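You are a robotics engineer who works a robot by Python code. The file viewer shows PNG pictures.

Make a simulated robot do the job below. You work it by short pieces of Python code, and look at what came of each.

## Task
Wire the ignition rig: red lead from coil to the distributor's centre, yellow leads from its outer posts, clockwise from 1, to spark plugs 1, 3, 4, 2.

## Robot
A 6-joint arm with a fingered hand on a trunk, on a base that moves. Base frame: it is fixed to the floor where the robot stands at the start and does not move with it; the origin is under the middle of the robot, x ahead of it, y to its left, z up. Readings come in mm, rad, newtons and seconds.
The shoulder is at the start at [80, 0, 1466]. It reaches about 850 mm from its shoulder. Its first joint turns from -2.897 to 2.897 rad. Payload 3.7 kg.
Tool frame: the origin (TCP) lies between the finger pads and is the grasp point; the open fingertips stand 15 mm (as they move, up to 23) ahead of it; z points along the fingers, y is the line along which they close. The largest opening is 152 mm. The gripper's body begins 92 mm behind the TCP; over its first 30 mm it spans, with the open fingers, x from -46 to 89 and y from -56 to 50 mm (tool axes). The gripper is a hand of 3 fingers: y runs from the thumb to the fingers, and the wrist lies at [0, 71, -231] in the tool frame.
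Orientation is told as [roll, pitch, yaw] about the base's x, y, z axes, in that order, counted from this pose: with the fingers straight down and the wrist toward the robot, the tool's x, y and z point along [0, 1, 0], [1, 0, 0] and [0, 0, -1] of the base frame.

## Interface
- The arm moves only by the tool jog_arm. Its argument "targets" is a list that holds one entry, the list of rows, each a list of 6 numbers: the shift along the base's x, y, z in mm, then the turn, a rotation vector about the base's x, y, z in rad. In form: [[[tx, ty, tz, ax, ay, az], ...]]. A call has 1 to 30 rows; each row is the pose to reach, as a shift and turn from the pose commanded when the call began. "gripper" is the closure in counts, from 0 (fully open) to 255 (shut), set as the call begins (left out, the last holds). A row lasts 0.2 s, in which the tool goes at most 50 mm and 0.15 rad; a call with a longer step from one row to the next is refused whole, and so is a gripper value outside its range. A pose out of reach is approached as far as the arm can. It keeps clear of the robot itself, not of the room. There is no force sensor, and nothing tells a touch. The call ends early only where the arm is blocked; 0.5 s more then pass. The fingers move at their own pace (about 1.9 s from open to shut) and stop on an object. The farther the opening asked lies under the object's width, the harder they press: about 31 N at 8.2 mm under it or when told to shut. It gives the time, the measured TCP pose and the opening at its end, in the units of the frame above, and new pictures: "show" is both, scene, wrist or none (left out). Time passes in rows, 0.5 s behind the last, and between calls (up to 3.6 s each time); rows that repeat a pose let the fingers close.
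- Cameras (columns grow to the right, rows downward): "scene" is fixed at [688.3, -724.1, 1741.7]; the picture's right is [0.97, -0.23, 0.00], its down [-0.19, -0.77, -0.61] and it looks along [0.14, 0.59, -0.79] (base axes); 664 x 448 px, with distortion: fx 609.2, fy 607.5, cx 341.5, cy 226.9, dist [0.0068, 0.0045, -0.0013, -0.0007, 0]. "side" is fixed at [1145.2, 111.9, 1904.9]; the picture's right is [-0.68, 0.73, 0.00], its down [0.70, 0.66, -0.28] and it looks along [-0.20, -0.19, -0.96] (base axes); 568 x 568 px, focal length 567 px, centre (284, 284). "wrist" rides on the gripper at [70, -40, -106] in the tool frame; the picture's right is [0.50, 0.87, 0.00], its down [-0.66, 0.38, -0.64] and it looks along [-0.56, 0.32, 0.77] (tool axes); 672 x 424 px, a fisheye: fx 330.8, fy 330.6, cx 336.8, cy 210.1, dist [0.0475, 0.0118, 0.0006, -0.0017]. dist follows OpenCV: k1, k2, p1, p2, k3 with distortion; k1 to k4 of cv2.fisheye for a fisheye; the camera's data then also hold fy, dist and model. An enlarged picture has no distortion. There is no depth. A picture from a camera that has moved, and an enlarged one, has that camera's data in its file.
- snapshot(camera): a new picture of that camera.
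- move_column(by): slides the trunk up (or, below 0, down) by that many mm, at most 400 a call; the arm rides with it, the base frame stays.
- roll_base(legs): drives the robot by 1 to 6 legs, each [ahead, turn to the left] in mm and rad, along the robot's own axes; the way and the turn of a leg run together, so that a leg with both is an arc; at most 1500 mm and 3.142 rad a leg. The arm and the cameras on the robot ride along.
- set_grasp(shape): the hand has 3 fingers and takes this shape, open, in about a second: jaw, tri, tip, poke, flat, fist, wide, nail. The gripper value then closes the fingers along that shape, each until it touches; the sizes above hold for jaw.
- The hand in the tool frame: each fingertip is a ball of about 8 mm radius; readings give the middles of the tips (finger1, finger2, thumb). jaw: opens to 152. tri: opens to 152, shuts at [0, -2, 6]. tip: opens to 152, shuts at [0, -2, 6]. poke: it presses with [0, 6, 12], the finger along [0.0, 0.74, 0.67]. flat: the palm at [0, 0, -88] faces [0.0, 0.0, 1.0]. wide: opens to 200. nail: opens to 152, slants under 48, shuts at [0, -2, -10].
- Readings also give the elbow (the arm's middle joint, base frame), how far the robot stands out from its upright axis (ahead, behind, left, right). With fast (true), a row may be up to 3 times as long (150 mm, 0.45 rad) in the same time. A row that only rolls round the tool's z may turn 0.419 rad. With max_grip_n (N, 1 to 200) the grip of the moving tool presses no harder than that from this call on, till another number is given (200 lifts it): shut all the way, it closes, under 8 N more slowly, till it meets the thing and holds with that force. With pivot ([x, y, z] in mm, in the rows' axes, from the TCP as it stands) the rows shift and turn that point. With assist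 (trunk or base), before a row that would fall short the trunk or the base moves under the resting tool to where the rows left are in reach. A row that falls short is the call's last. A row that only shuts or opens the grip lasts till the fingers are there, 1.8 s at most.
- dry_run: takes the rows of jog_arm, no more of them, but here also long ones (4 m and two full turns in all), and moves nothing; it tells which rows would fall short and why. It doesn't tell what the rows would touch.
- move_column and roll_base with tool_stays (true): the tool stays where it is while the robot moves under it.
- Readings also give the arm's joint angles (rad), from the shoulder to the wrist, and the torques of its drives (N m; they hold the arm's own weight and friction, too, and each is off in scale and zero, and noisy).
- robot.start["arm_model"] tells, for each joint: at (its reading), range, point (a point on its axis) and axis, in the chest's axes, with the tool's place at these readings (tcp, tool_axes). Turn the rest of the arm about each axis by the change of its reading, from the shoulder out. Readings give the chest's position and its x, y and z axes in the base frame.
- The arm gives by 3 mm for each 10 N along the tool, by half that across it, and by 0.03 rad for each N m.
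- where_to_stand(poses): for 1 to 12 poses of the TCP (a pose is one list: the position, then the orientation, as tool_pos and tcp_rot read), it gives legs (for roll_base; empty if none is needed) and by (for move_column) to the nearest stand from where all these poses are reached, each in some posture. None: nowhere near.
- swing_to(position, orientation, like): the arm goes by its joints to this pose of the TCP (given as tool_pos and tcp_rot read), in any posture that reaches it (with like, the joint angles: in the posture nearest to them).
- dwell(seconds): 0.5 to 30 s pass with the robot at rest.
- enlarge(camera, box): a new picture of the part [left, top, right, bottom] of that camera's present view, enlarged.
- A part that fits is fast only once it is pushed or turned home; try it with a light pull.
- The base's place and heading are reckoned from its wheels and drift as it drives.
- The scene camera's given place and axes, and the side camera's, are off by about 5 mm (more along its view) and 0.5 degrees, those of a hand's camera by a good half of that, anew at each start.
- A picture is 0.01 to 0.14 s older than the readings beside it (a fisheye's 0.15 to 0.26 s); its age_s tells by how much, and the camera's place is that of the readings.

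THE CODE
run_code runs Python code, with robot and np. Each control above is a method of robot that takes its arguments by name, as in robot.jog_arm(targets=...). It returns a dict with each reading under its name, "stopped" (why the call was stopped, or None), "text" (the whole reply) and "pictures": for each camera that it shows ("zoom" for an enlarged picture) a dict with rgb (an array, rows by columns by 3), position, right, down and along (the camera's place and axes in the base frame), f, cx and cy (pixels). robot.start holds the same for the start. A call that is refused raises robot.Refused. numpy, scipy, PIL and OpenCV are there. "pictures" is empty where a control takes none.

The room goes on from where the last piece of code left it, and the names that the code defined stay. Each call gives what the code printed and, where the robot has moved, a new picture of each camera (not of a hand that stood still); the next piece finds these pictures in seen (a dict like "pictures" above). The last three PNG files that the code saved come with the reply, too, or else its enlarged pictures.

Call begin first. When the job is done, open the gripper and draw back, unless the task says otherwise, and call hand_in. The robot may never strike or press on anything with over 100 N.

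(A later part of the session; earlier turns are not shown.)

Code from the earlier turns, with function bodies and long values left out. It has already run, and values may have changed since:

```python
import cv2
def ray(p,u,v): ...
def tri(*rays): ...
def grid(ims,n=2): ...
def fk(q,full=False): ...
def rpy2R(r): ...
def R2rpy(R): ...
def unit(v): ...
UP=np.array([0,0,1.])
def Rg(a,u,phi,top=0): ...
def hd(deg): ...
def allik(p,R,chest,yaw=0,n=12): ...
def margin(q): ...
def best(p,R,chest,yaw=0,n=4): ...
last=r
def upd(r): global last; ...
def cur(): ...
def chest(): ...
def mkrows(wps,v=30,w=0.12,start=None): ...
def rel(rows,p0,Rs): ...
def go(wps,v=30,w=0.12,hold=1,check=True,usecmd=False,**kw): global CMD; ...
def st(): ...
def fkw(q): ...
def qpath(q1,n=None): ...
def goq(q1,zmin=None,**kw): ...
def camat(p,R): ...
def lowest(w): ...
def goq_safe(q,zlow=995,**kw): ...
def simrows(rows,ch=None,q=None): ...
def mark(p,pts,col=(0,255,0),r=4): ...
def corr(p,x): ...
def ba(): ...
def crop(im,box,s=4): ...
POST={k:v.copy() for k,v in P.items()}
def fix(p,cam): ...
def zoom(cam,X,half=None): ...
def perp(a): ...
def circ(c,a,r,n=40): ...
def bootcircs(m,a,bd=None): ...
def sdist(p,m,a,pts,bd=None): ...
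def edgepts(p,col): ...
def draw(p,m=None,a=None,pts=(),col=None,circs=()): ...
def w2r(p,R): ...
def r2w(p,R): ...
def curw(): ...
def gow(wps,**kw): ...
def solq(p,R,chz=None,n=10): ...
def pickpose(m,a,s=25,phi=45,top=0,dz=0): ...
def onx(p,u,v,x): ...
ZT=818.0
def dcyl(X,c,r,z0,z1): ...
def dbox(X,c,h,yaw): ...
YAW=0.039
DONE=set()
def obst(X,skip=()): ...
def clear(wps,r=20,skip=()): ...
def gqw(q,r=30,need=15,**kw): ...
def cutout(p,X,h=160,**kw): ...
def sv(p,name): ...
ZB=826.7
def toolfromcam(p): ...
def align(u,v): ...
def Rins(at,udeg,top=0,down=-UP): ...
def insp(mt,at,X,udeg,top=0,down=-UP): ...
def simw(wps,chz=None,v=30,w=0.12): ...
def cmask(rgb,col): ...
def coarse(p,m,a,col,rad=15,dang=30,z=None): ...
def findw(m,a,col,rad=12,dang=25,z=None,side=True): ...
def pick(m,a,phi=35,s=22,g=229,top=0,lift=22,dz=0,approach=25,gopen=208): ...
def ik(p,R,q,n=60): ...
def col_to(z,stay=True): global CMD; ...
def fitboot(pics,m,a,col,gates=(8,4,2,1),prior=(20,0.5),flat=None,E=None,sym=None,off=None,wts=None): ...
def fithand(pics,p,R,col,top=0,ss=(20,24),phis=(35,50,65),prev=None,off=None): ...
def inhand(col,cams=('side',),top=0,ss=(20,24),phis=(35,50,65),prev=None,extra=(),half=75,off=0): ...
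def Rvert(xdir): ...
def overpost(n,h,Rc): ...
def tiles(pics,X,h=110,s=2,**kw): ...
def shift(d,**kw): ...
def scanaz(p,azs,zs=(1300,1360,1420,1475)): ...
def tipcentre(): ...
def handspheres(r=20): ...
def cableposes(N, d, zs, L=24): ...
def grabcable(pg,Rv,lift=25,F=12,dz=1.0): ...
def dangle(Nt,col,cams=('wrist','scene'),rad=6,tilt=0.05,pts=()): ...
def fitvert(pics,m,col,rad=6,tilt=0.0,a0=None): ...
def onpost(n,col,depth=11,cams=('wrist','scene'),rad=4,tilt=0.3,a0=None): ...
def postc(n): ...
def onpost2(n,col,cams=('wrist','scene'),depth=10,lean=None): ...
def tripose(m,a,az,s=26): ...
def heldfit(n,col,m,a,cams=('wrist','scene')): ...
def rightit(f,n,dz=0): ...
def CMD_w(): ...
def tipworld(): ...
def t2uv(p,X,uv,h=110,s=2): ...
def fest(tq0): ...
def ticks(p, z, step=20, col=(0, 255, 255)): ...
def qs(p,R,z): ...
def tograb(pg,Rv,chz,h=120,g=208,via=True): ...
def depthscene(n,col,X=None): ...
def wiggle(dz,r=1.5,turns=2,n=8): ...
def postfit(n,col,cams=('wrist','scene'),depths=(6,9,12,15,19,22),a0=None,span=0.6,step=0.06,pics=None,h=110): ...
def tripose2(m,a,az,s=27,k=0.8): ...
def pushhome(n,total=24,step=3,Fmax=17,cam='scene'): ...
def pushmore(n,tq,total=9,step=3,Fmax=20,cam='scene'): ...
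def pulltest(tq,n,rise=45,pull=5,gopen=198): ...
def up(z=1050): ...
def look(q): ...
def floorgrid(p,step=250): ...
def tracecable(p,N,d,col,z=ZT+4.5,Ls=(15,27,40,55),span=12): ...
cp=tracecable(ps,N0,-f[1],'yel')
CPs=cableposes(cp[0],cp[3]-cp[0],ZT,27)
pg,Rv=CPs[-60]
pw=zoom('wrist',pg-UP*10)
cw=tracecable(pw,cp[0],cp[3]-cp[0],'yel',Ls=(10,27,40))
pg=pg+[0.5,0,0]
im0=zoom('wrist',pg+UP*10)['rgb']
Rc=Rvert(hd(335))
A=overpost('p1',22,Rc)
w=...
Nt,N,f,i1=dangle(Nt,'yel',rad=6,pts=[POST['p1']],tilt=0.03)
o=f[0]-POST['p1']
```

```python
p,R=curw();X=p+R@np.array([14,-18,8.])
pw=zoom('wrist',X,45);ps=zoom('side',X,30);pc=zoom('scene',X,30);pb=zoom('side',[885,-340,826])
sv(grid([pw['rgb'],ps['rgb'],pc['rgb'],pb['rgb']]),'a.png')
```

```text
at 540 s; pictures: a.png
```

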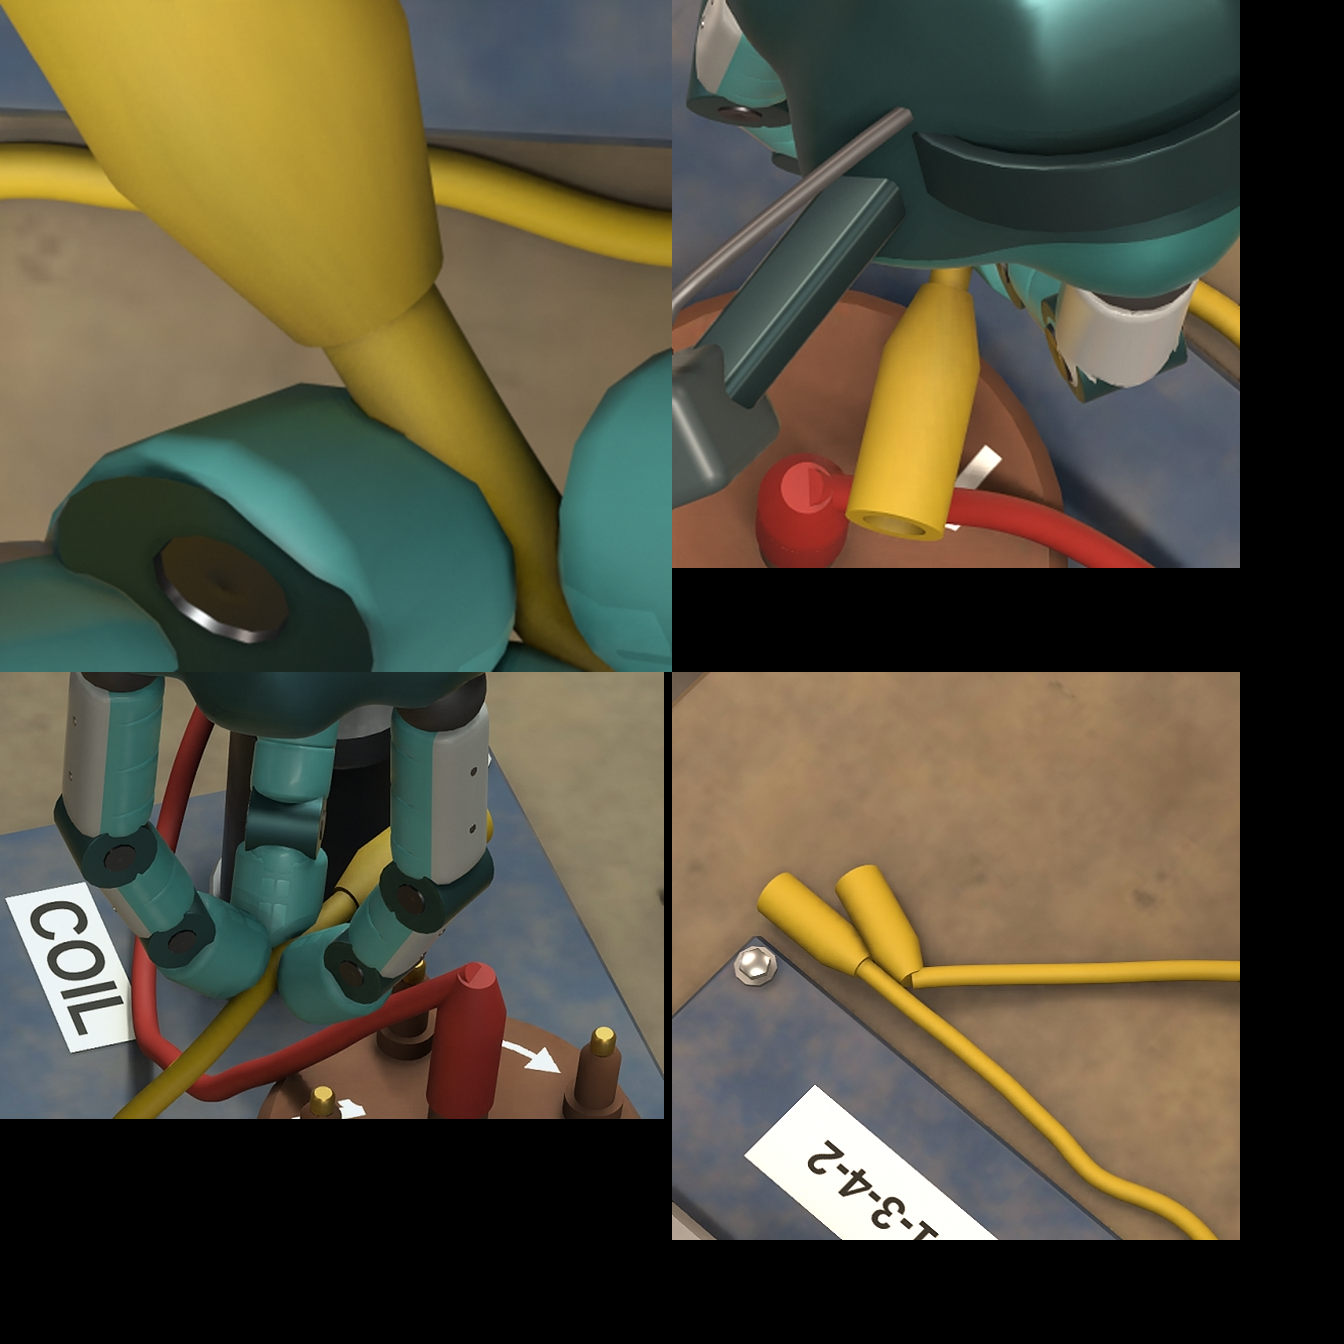

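```python
Rv=Rvert(hd(10));pd=np.array([810,130,839.])
w=[(np.array([885,10,1000.]),Rvert(hd(340))),(np.array([820,80,950.]),Rvert(hd(355))),(pd+UP*30,Rv)]
print(simw(w+[(pd,Rv)]))
gow(w,v=14,w=0.08,hold=0);gow([(pd,Rv)],v=5,usecmd=True,hold=1)
shift([0,0,0],gripper=212,hold=3)
shift([0,0,36],v=8,hold=3)
p,R=curw();Ng=p+R@np.array([14,-18,0.]);Ng[2]=ZB
m,a,ims=findw(Ng+hd(70)*42,hd(70),'yel',rad=15,dang=40,side=False)
pw=zoom('wrist',pd-UP*15);cp=tracecable(pw,m-a*42,-a,'yel',Ls=(10,20,32,45));print(cp)
sv(draw(pw,m,a,pts=list(cp)),'a.png')
```

```text
((True, 0.19900790835609006, array([-0.174,  0.261,  0.   ,  1.259,  0.698, -1.54 ,  1.529])), [(6.0, 'table'), (55.3, 'plate'), (56.3, 'c')])
find 17.0 (array([835.669, 192.36 , 827.327]), array([ 0.334,  0.943, -0.004]), ([356], 344, array([], dtype=float64)))
[[821.638 152.774 822.5  ]
 [817.001 143.808 822.5  ]
 [813.851 134.179 822.5  ]
 [810.595 122.618 822.5  ]
 [805.747 110.478 822.5  ]]
at 549 s; pictures: scene, wrist, side, a.png
```

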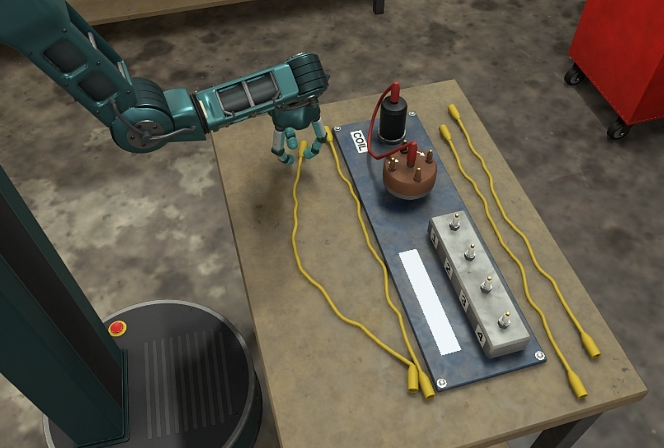

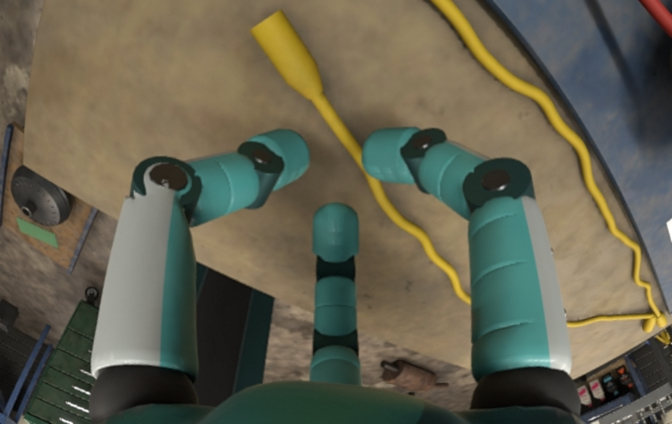

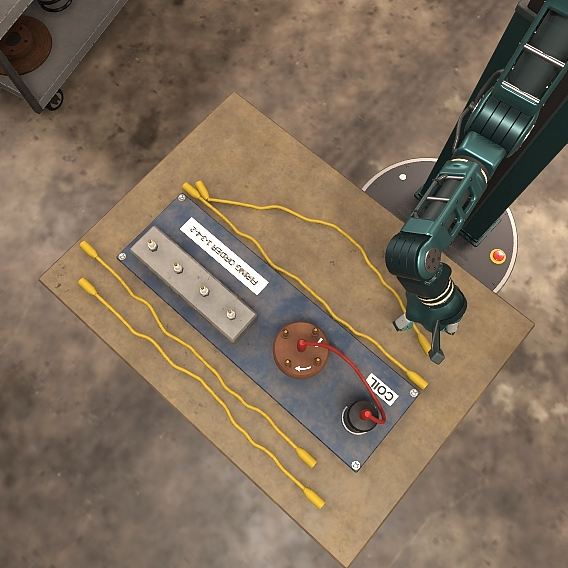

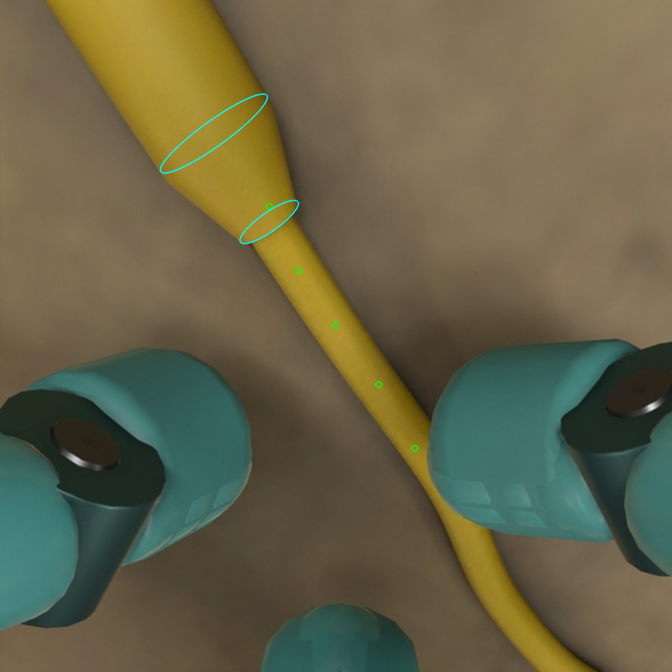

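```python
pg,Rv=cableposes(cp[0],cp[4]-cp[0],ZT,34)[-60]
gow((pg+UP*25,Rv),v=8,hold=1)
grabcable(pg,Rv,dz=1.5,lift=80);upd(robot.dwell(seconds=1))
```

```text
pos [807.2, 122.7, 835.4] rot [0.001, 0.002, -1.404] gap 26.6 tips [[18.6, 11.4, 6.0], [-18.9, 10.8, 6.4], [-0.1, -20.7, 5.8]]
  q [-0.154, 0.251, 0.0, 1.257, 0.698, -1.539, 1.51] tq [0.07, 6.83, -0.56, 3.98, 0.04, 0.38, 0.04] chest [364.9, 0.5, 1438.6] base [365.9, -0.3, -0.01] elbow [565.9, 14.8, 1115.9]
pos [808.4, 121.2, 838.2] rot [0.003, 0.0, -1.404] gap 1.1 tips [[11.5, 6.8, 8.4], [-8.4, 5.5, 8.4], [-0.3, -12.4, 7.8]]
  q [-0.154, 0.251, 0.0, 1.264, 0.696, -1.545, 1.515] tq [-0.13, 6.61, -0.49, 2.93, -0.1, 0.42, -0.01] chest [364.7, -1.3, 1439.4] base [365.9, -0.3, -0.01] elbow [565.9, 14.8, 1115.9]
pos [807.8, 123.7, 912.1] rot [-0.001, 0.0, -1.404] gap 0.1 tips [[11.5, 6.8, 8.4], [-4.9, 2.7, 4.8], [0.2, -6.4, 4.3]]
  q [-0.155, 0.237, 0.0, 1.571, 0.714, -1.768, 1.707] tq [-0.01, 7.8, -0.28, 4.57, 0.31, 0.41, 0.06] chest [367.0, 0.9, 1439.2] base [365.9, -0.3, -0.01] elbow [558.5, 14.8, 1113.4]
at 560 s; pictures: scene, wrist, side
```

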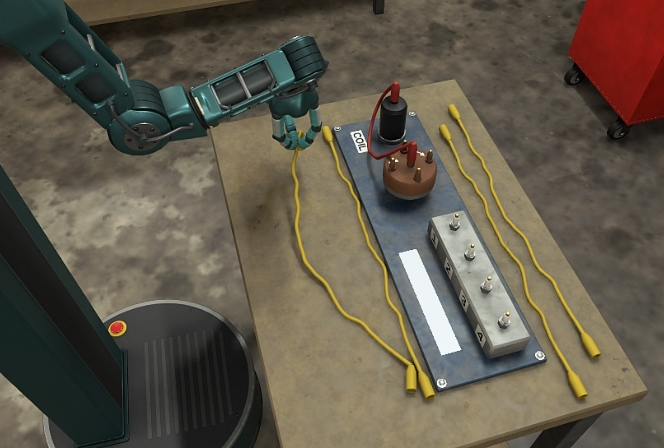

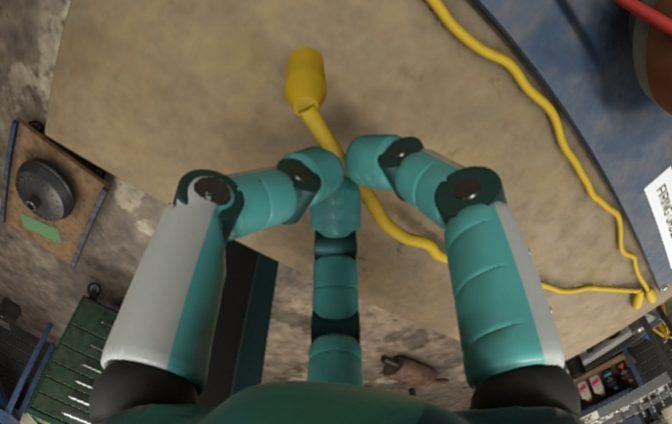

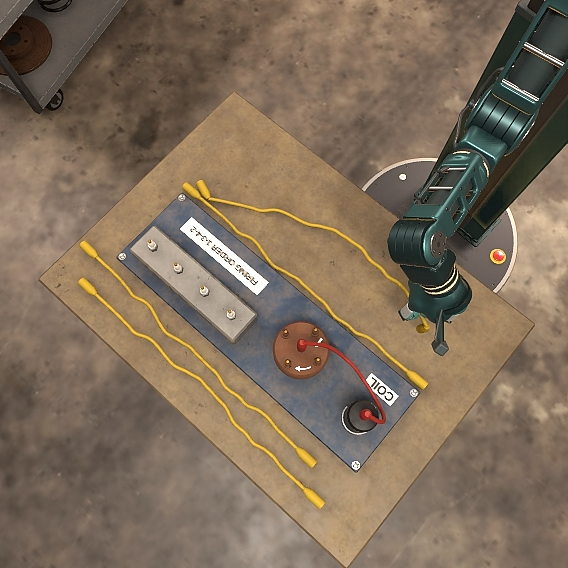

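```python
Nt,N,f,i0=dangle(np.array([22,-25,11.]),'yel',cams=('wrist','side'),rad=6,tilt=0.03)
Rc=Rvert(hd(335));A=overpost('p1',20,Rc)
w=[(np.array([820,60,965.]),Rvert(hd(355))),(np.array([885,-5,1003.]),Rvert(hd(340))),A]
print(simw(w))
gow(w,v=10,w=0.06,hold=2);upd(robot.dwell(seconds=4));st()
Nt,N,f,i1=dangle(Nt,'yel',rad=6,pts=[POST['p1']],tilt=0.03);o=f[0]-POST['p1'];print(o)
sv(grid(i0+i1),'a.png')
```

```text
mouth [824.102 153.345 859.604] axis [ 0.026  0.029 -0.999] inl [108, 23] Nt [ 21.53  -25.208   9.619]
((True, 0.14080992988146357, array([ 0.127,  0.557,  0.   ,  1.389,  0.666, -1.677,  2.034])), [(42.9, 'c'), (59.3, 'p1'), (75.9, 'p4')])
pos [937.6, -0.9, 1002.3] rot [0.003, -0.001, -2.005] gap 0.1 tips [[11.5, 6.8, 8.4], [-4.9, 2.7, 4.8], [0.2, -6.4, 4.3]]
  q [0.126, 0.557, 0.0, 1.396, 0.665, -1.682, 2.035] tq [0.11, 10.94, -0.68, 4.91, 0.21, 0.6, 0.05] chest [367.1, 0.9, 1439.2] base [365.9, -0.3, -0.01] elbow [654.6, -30.7, 1167.7]
mouth [969.153  12.069 950.138] axis [ 0.033  0.02  -0.999] inl [93, 11] Nt [ 22.476 -24.674   8.796]
[-0.127 -1.023 21.379]
at 576 s; pictures: scene, wrist, side, a.png
```

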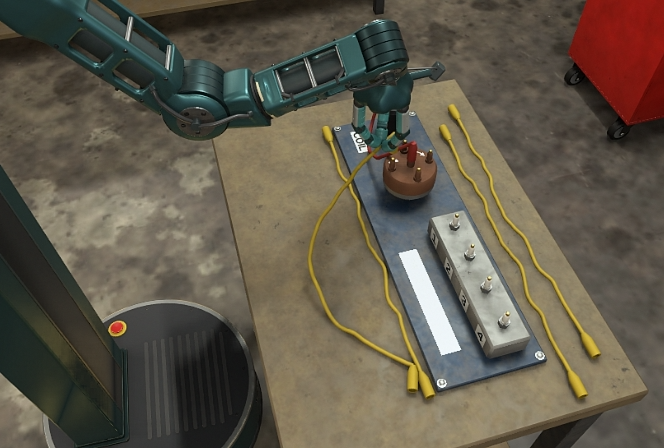

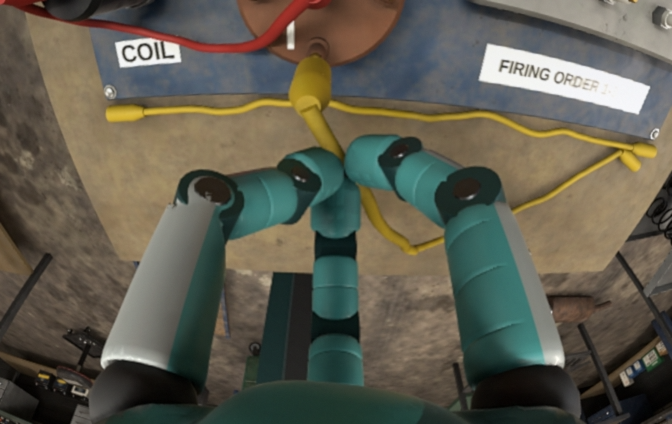

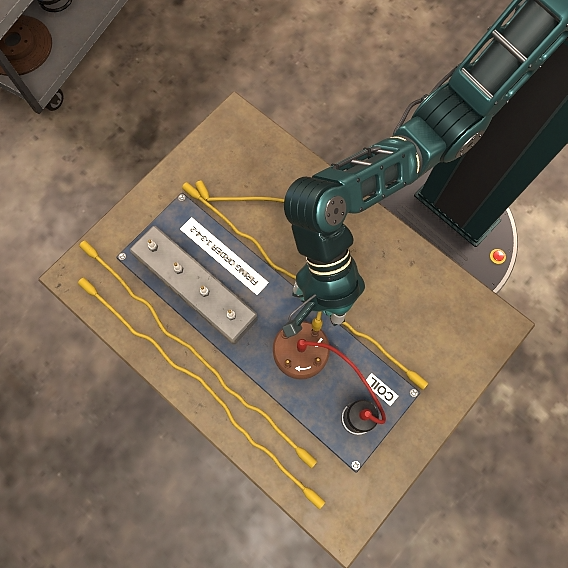

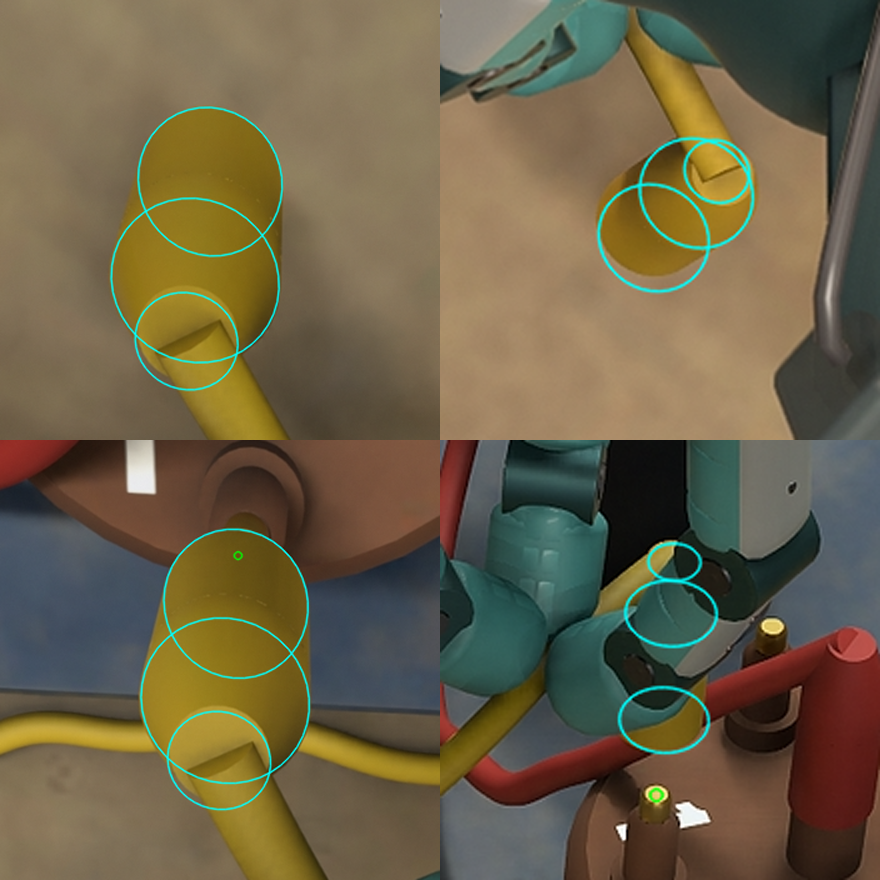

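```python
shift([0.6,0.6,-(o[2]-5)],v=2);upd(robot.dwell(seconds=4))
Nt,N,f,i1=dangle(Nt,'yel',cams=('wrist','scene','side'),rad=4,pts=[POST['p1']],tilt=0.03);o=f[0]-POST['p1'];print(o,N-POST['p1'])
X=POST['p1']+UP*5
sv(grid(i1+tiles([zoom(c,X) for c in ('wrist','scene','side')],X,circs=postc('p1')),3),'a.png')
```

```text
mouth [969.7    11.511 931.543] axis [ 0.03   0.05  -0.998] inl [46, 11, 67] Nt [ 21.228 -23.536  11.057]
[ 0.421 -1.581  2.784] [-0.872 -3.693 45.212]
at 583 s; pictures: scene, wrist, side, a.png
```

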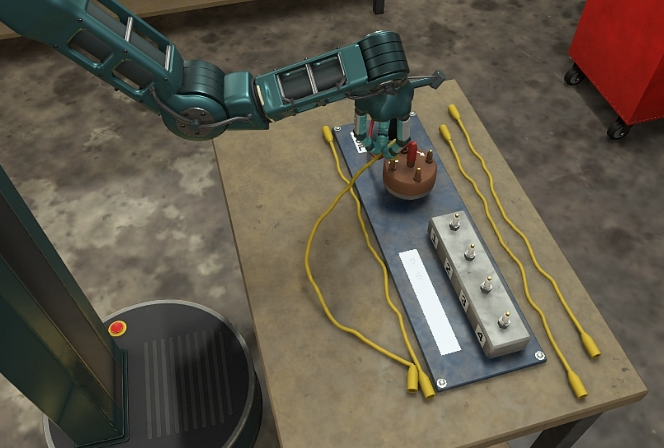

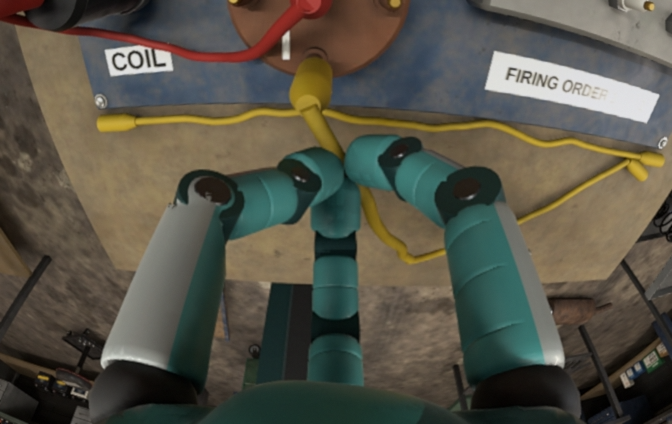

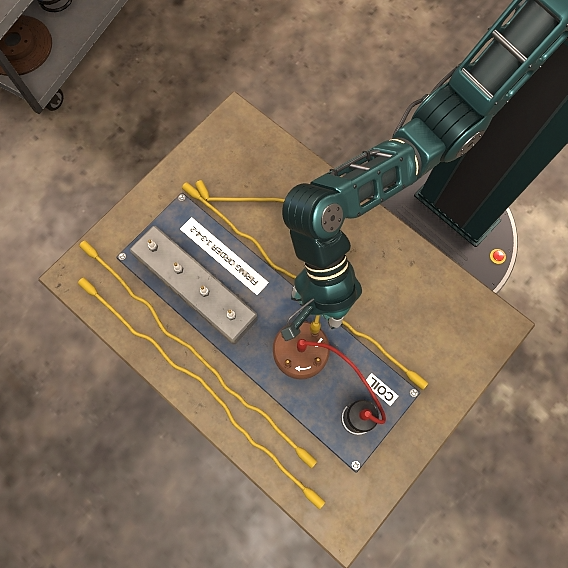

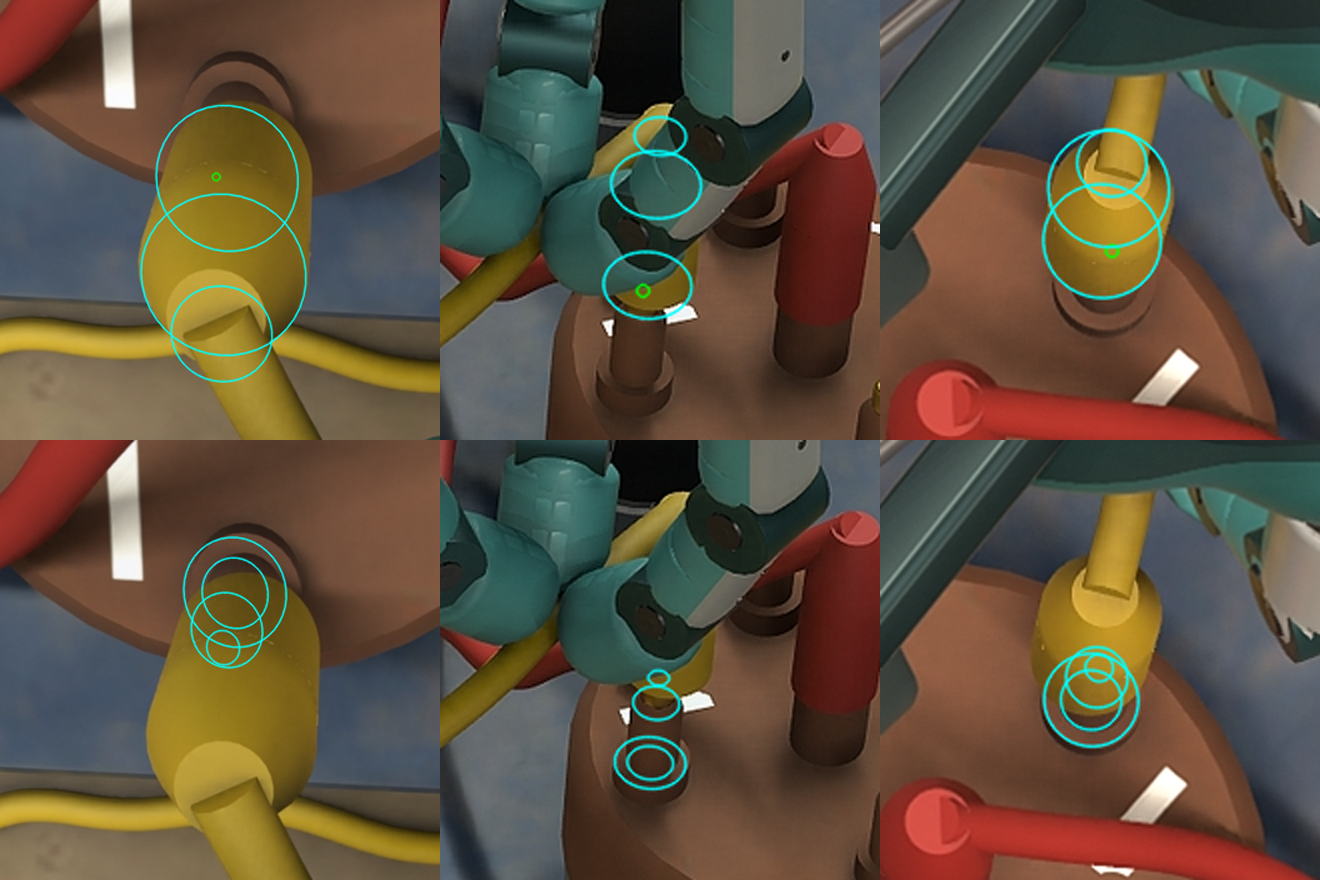

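```python
shift([-1.3,1.7,0],v=0.6,hold=4)
shift([0,0,-16],v=1.2,hold=1);st()
d,dx,im1=depthscene('p1','yel');print(d,dx)
X=POST['p1']
sv(grid([im1]+tiles([zoom(c,X) for c in ('wrist','side')],X,circs=postc('p1')),3),'a.png')
```

```text
pos [939.4, -0.1, 968.6] rot [0.003, -0.001, -2.005] gap 0.1 tips [[11.5, 6.8, 8.4], [-4.9, 2.7, 4.8], [-0.6, -4.4, 5.4]]
  q [0.122, 0.538, 0.0, 1.297, 0.66, -1.587, 1.967] tq [-0.12, 11.1, -0.35, 4.5, 0.21, 0.54, 0.02] chest [366.9, 0.9, 1439.2] base [365.9, -0.3, -0.01] elbow [646.9, -30.7, 1165.3]
9.5 0
at 588 s; pictures: scene, wrist, side, a.png
```

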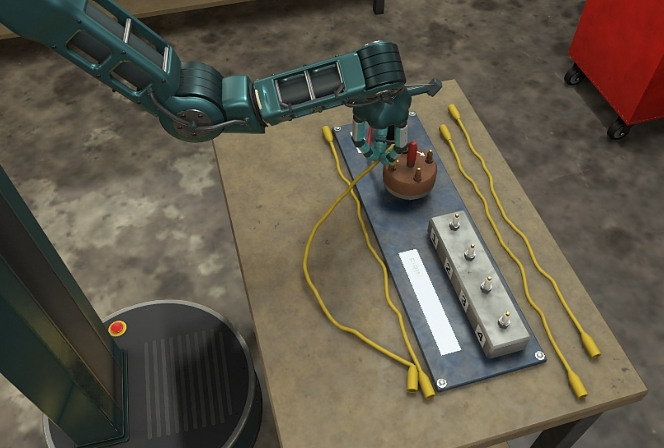

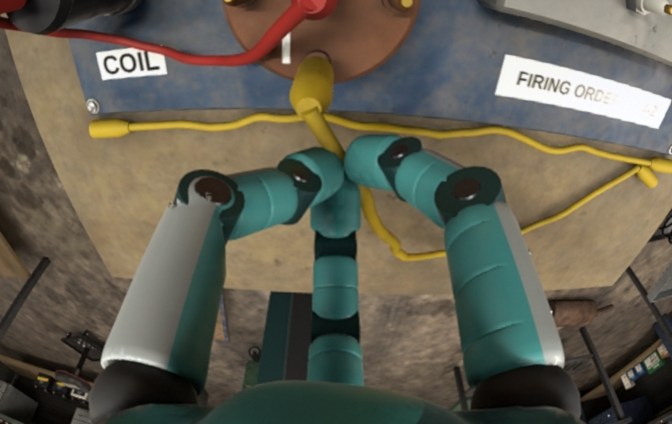

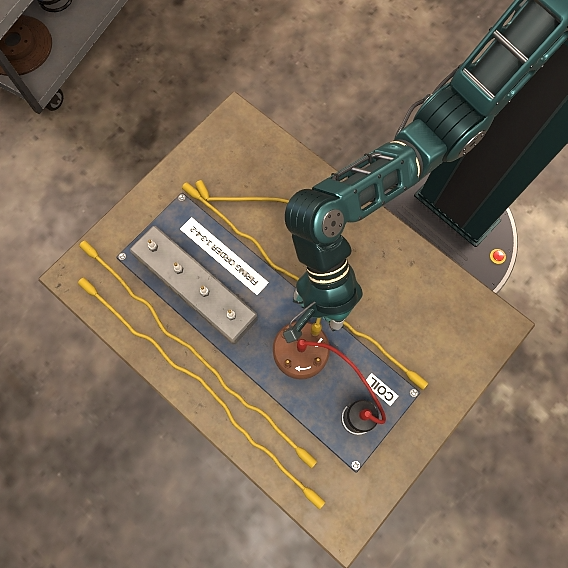

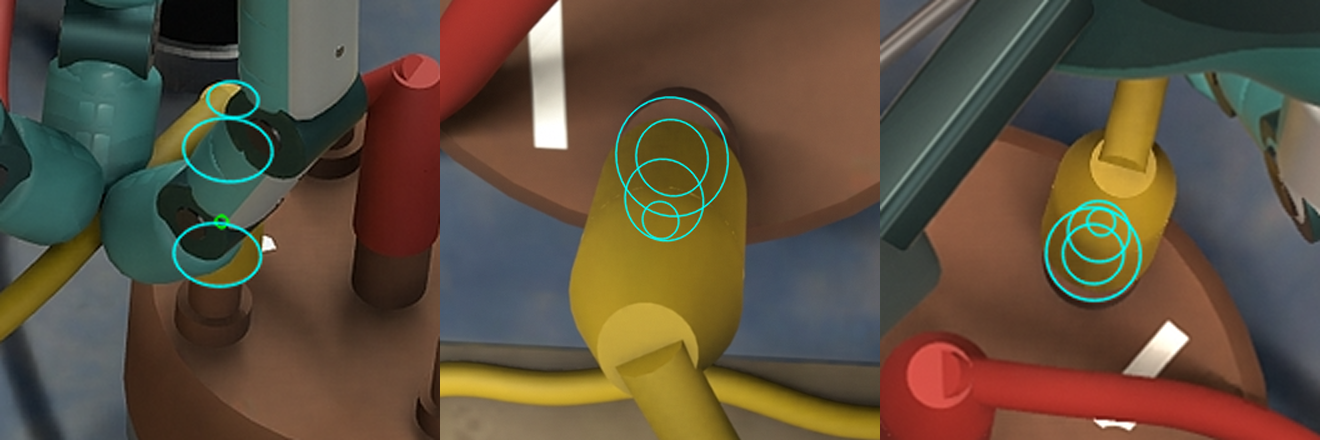

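```python
def letgo(n,col,extra=4,cams=('wrist','scene')):
    p,R=curw();t=unit((POST[n]-p)*[1,1,0])
    shift(t*1.0-UP*extra,v=1,hold=1)
    shift([0,0,0],gripper=205,hold=4)
    shift([0,0,30],v=5,hold=2);upd(robot.dwell(seconds=1))
    return postfit(n,col,cams=cams,depths=(5,8,11),span=0.72,step=0.08)
f,i1=letgo('p1','yel',cams=('wrist','scene','side'))
sv(grid(i1,3),'a.png')
```

```text
postfit p1 coarse (8, array([ 0.211, -0.423, -0.881])) mouth [ 0.21  -0.455 -9.184] axis [ 0.169 -0.437 -0.883] neck [-6.906 17.915 27.909] ([189, 40, 94], 344, array([0.1, 0.4]))
at 594 s; pictures: scene, wrist, side, a.png
```

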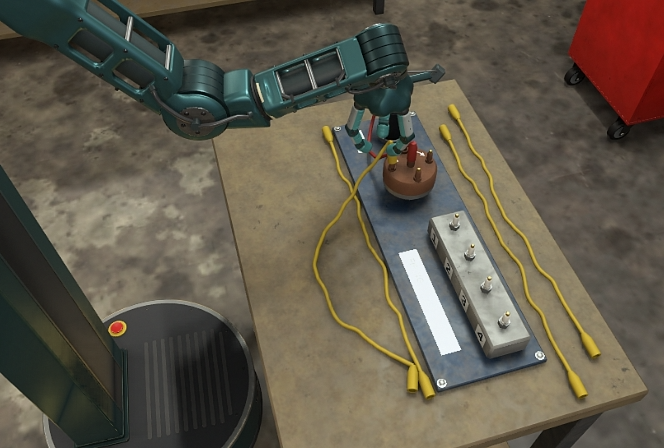

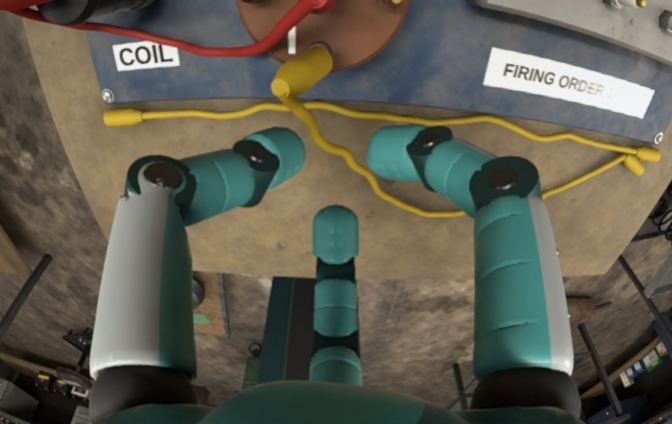

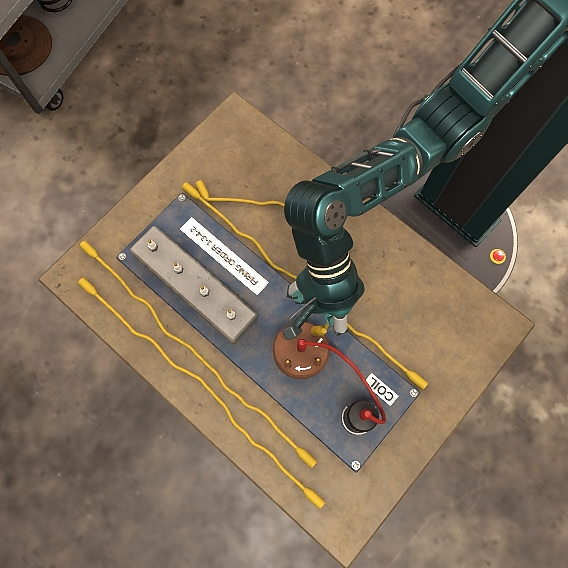

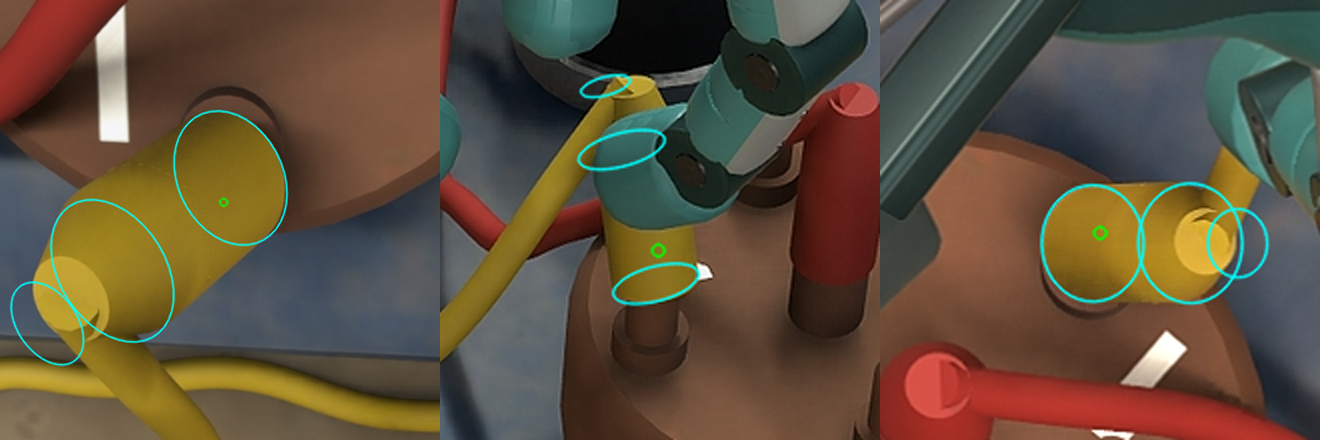

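```python
def snap(X,cams=('wrist','scene','side'),h=110,**kw):
    global SN
    pics=[zoom(c,X) for c in cams];SN=(pics,np.array(X,float),h)
    return tiles(pics,np.array(X,float),h=h,**kw)
def click(*uvs):
    pics,X,h=SN
    return tri(*[ray(p,*t2uv(p,X,(uv[0]%(4*h),uv[1]%(4*h)),h)) for p,uv in zip(pics,uvs) if uv is not None])
snap(POST['p1']+UP*8)
N,e=click((71,293),(632,86),(1203,241));print(N-POST['p1'],e)
def bootfromneck(n,N):
    o=N-POST[n];lat=np.hypot(o[0],o[1]);m=POST[n]+UP*(o[2]-np.sqrt(41.5**2-lat**2));return m,unit(m-N)
m,a=bootfromneck('p1',N);print(m-POST['p1'],a)
def scantri(n,m,a,azs,chz=None,k=0.8):
    for az in azs:
        G=tripose2(m,a,az,k=k);Q=align(a,-UP);E=(POST[n]+UP*6,Q@G[1]);E2=(POST[n]-UP*12,Q@G[1])
        print(az,'grip',clear([(G[0]-a*20,G[1]),G],23,skip=(n,))[:2],'end',clear([(E[0]+UP*12,E[1]),E],15,skip=(n,))[:2],'open',clear(E,21,skip=(n,))[:1],qs(*G,chz),qs(*E2,chz))
def obst(X,skip=()):
    o={'table':dbox(X,np.array([949,-79,ZT-15]),np.array([290,398,15]),YAW),
       'plate':dbox(X,np.array([1012,-82,ZT+4]),np.array([103,312,5]),YAW),
       'cap':dcyl(X,POST['c'],53,ZT,POST['p1'][2]-28),'coilbody':dcyl(X,POST['coil'],30,ZT,POST['coil'][2]-29),
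       'block':dbox(X,(POST['s1']+POST['s4'])/2*[1,1,0]+[0,0,843],np.array([33,140,28]),YAW)}
    for n,p in POST.items():
        if n in skip: continue
        o[n]=np.minimum(dcyl(X,p,8.5,p[2]-40,p[2]+9),dcyl(X,p,6,p[2],p[2]+22)) if n in DONE else dcyl(X,p,5.5,p[2]-40,p[2])
    return o
scantri('p1',m,a,range(305,351,15),1440)
```

```text
[-2.928 14.822 30.514] [0.5, 0.1, 0.6]
[ 0.     0.    -8.139] [ 0.071 -0.357 -0.931]
305 grip [(9.6, 'c'), (11.6, 'p2')] end [(-0.6, 'c'), (17.4, 'p2')] open [(-0.7, 'c')] [] [(0.66, 2.35)]
320 grip [(11.6, 'p2'), (15.2, 'c')] end [(6.7, 'c'), (16.7, 'p2')] open [(7.6, 'c')] [(0.73, 2.26)] []
335 grip [(8.5, 'c'), (14.4, 'p2')] end [(11.8, 'c'), (15.4, 'p4')] open [(10.6, 'p4')] [(0.61, 2.01)] [(0.66, 1.77)]
350 grip [(0.3, 'c'), (19.2, 'p2')] end [(5.1, 'c'), (14.6, 'p4')] open [(5.5, 'c')] [(0.48, 1.77)] [(0.55, 1.48)]
at 594 s; pictures: 666_zoom.png, 667_zoom.png, 668_zoom.png
```

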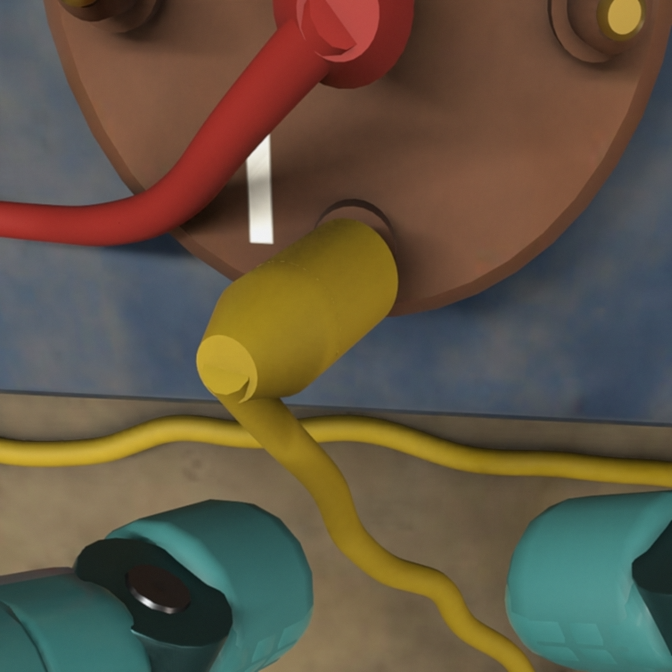

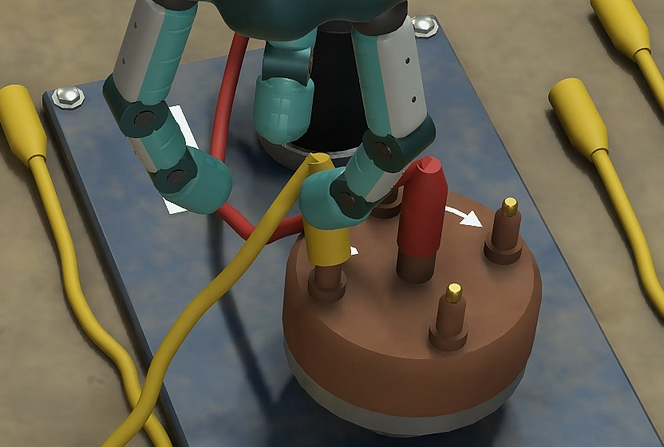

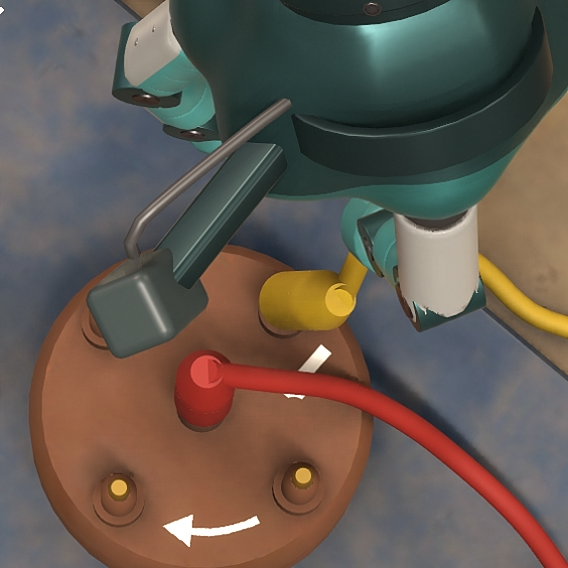

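```python
def trigrip(n,m,a,az,k=0.8,g=200,F=12,s=27):
    G=tripose2(m,a,az,s=s,k=k);pre=(G[0]-a*33,G[1])
    p,R=curw();top=(np.r_[pre[0][:2],max(p[2],pre[0][2]+4)],pre[1])
    print(simw([top,pre,G])[0][:2])
    gow([top,pre],v=8,w=0.08,hold=1,gripper=g)
    gow([G],v=4,hold=2,usecmd=True)
    i1=snap(m-a*20,('wrist','scene'),h=130)
    gow([G],hold=4,usecmd=True,gripper=235,max_grip_n=F);st();print(tipcentre())
    i2=snap(m-a*20,('wrist','scene'),h=130)
    return i1+i2
ims=trigrip('p1',m,a,322)
sv(grid(ims),'a.png')
```

```text
(True, 0.4024434412163005)
pos [963.5, 22.4, 951.2] rot [0.224, -0.191, -2.259] gap 13.8 tips [[12.4, 6.9, 4.8], [-7.1, 1.8, 2.0], [0.2, -9.7, 4.3]]
  q [-0.091, 0.525, 0.0, 1.271, 0.243, -1.311, 2.234] tq [-0.61, 10.91, -0.59, 4.9, 0.26, 1.91, -0.27] chest [363.3, -0.5, 1439.1] base [365.9, -0.3, -0.01] elbow [646.4, 14.4, 1158.7]
(array([3.643, 0.553, 0.   ]), np.float64(10.81533619096876))
at 600 s; pictures: scene, wrist, side, a.png
```

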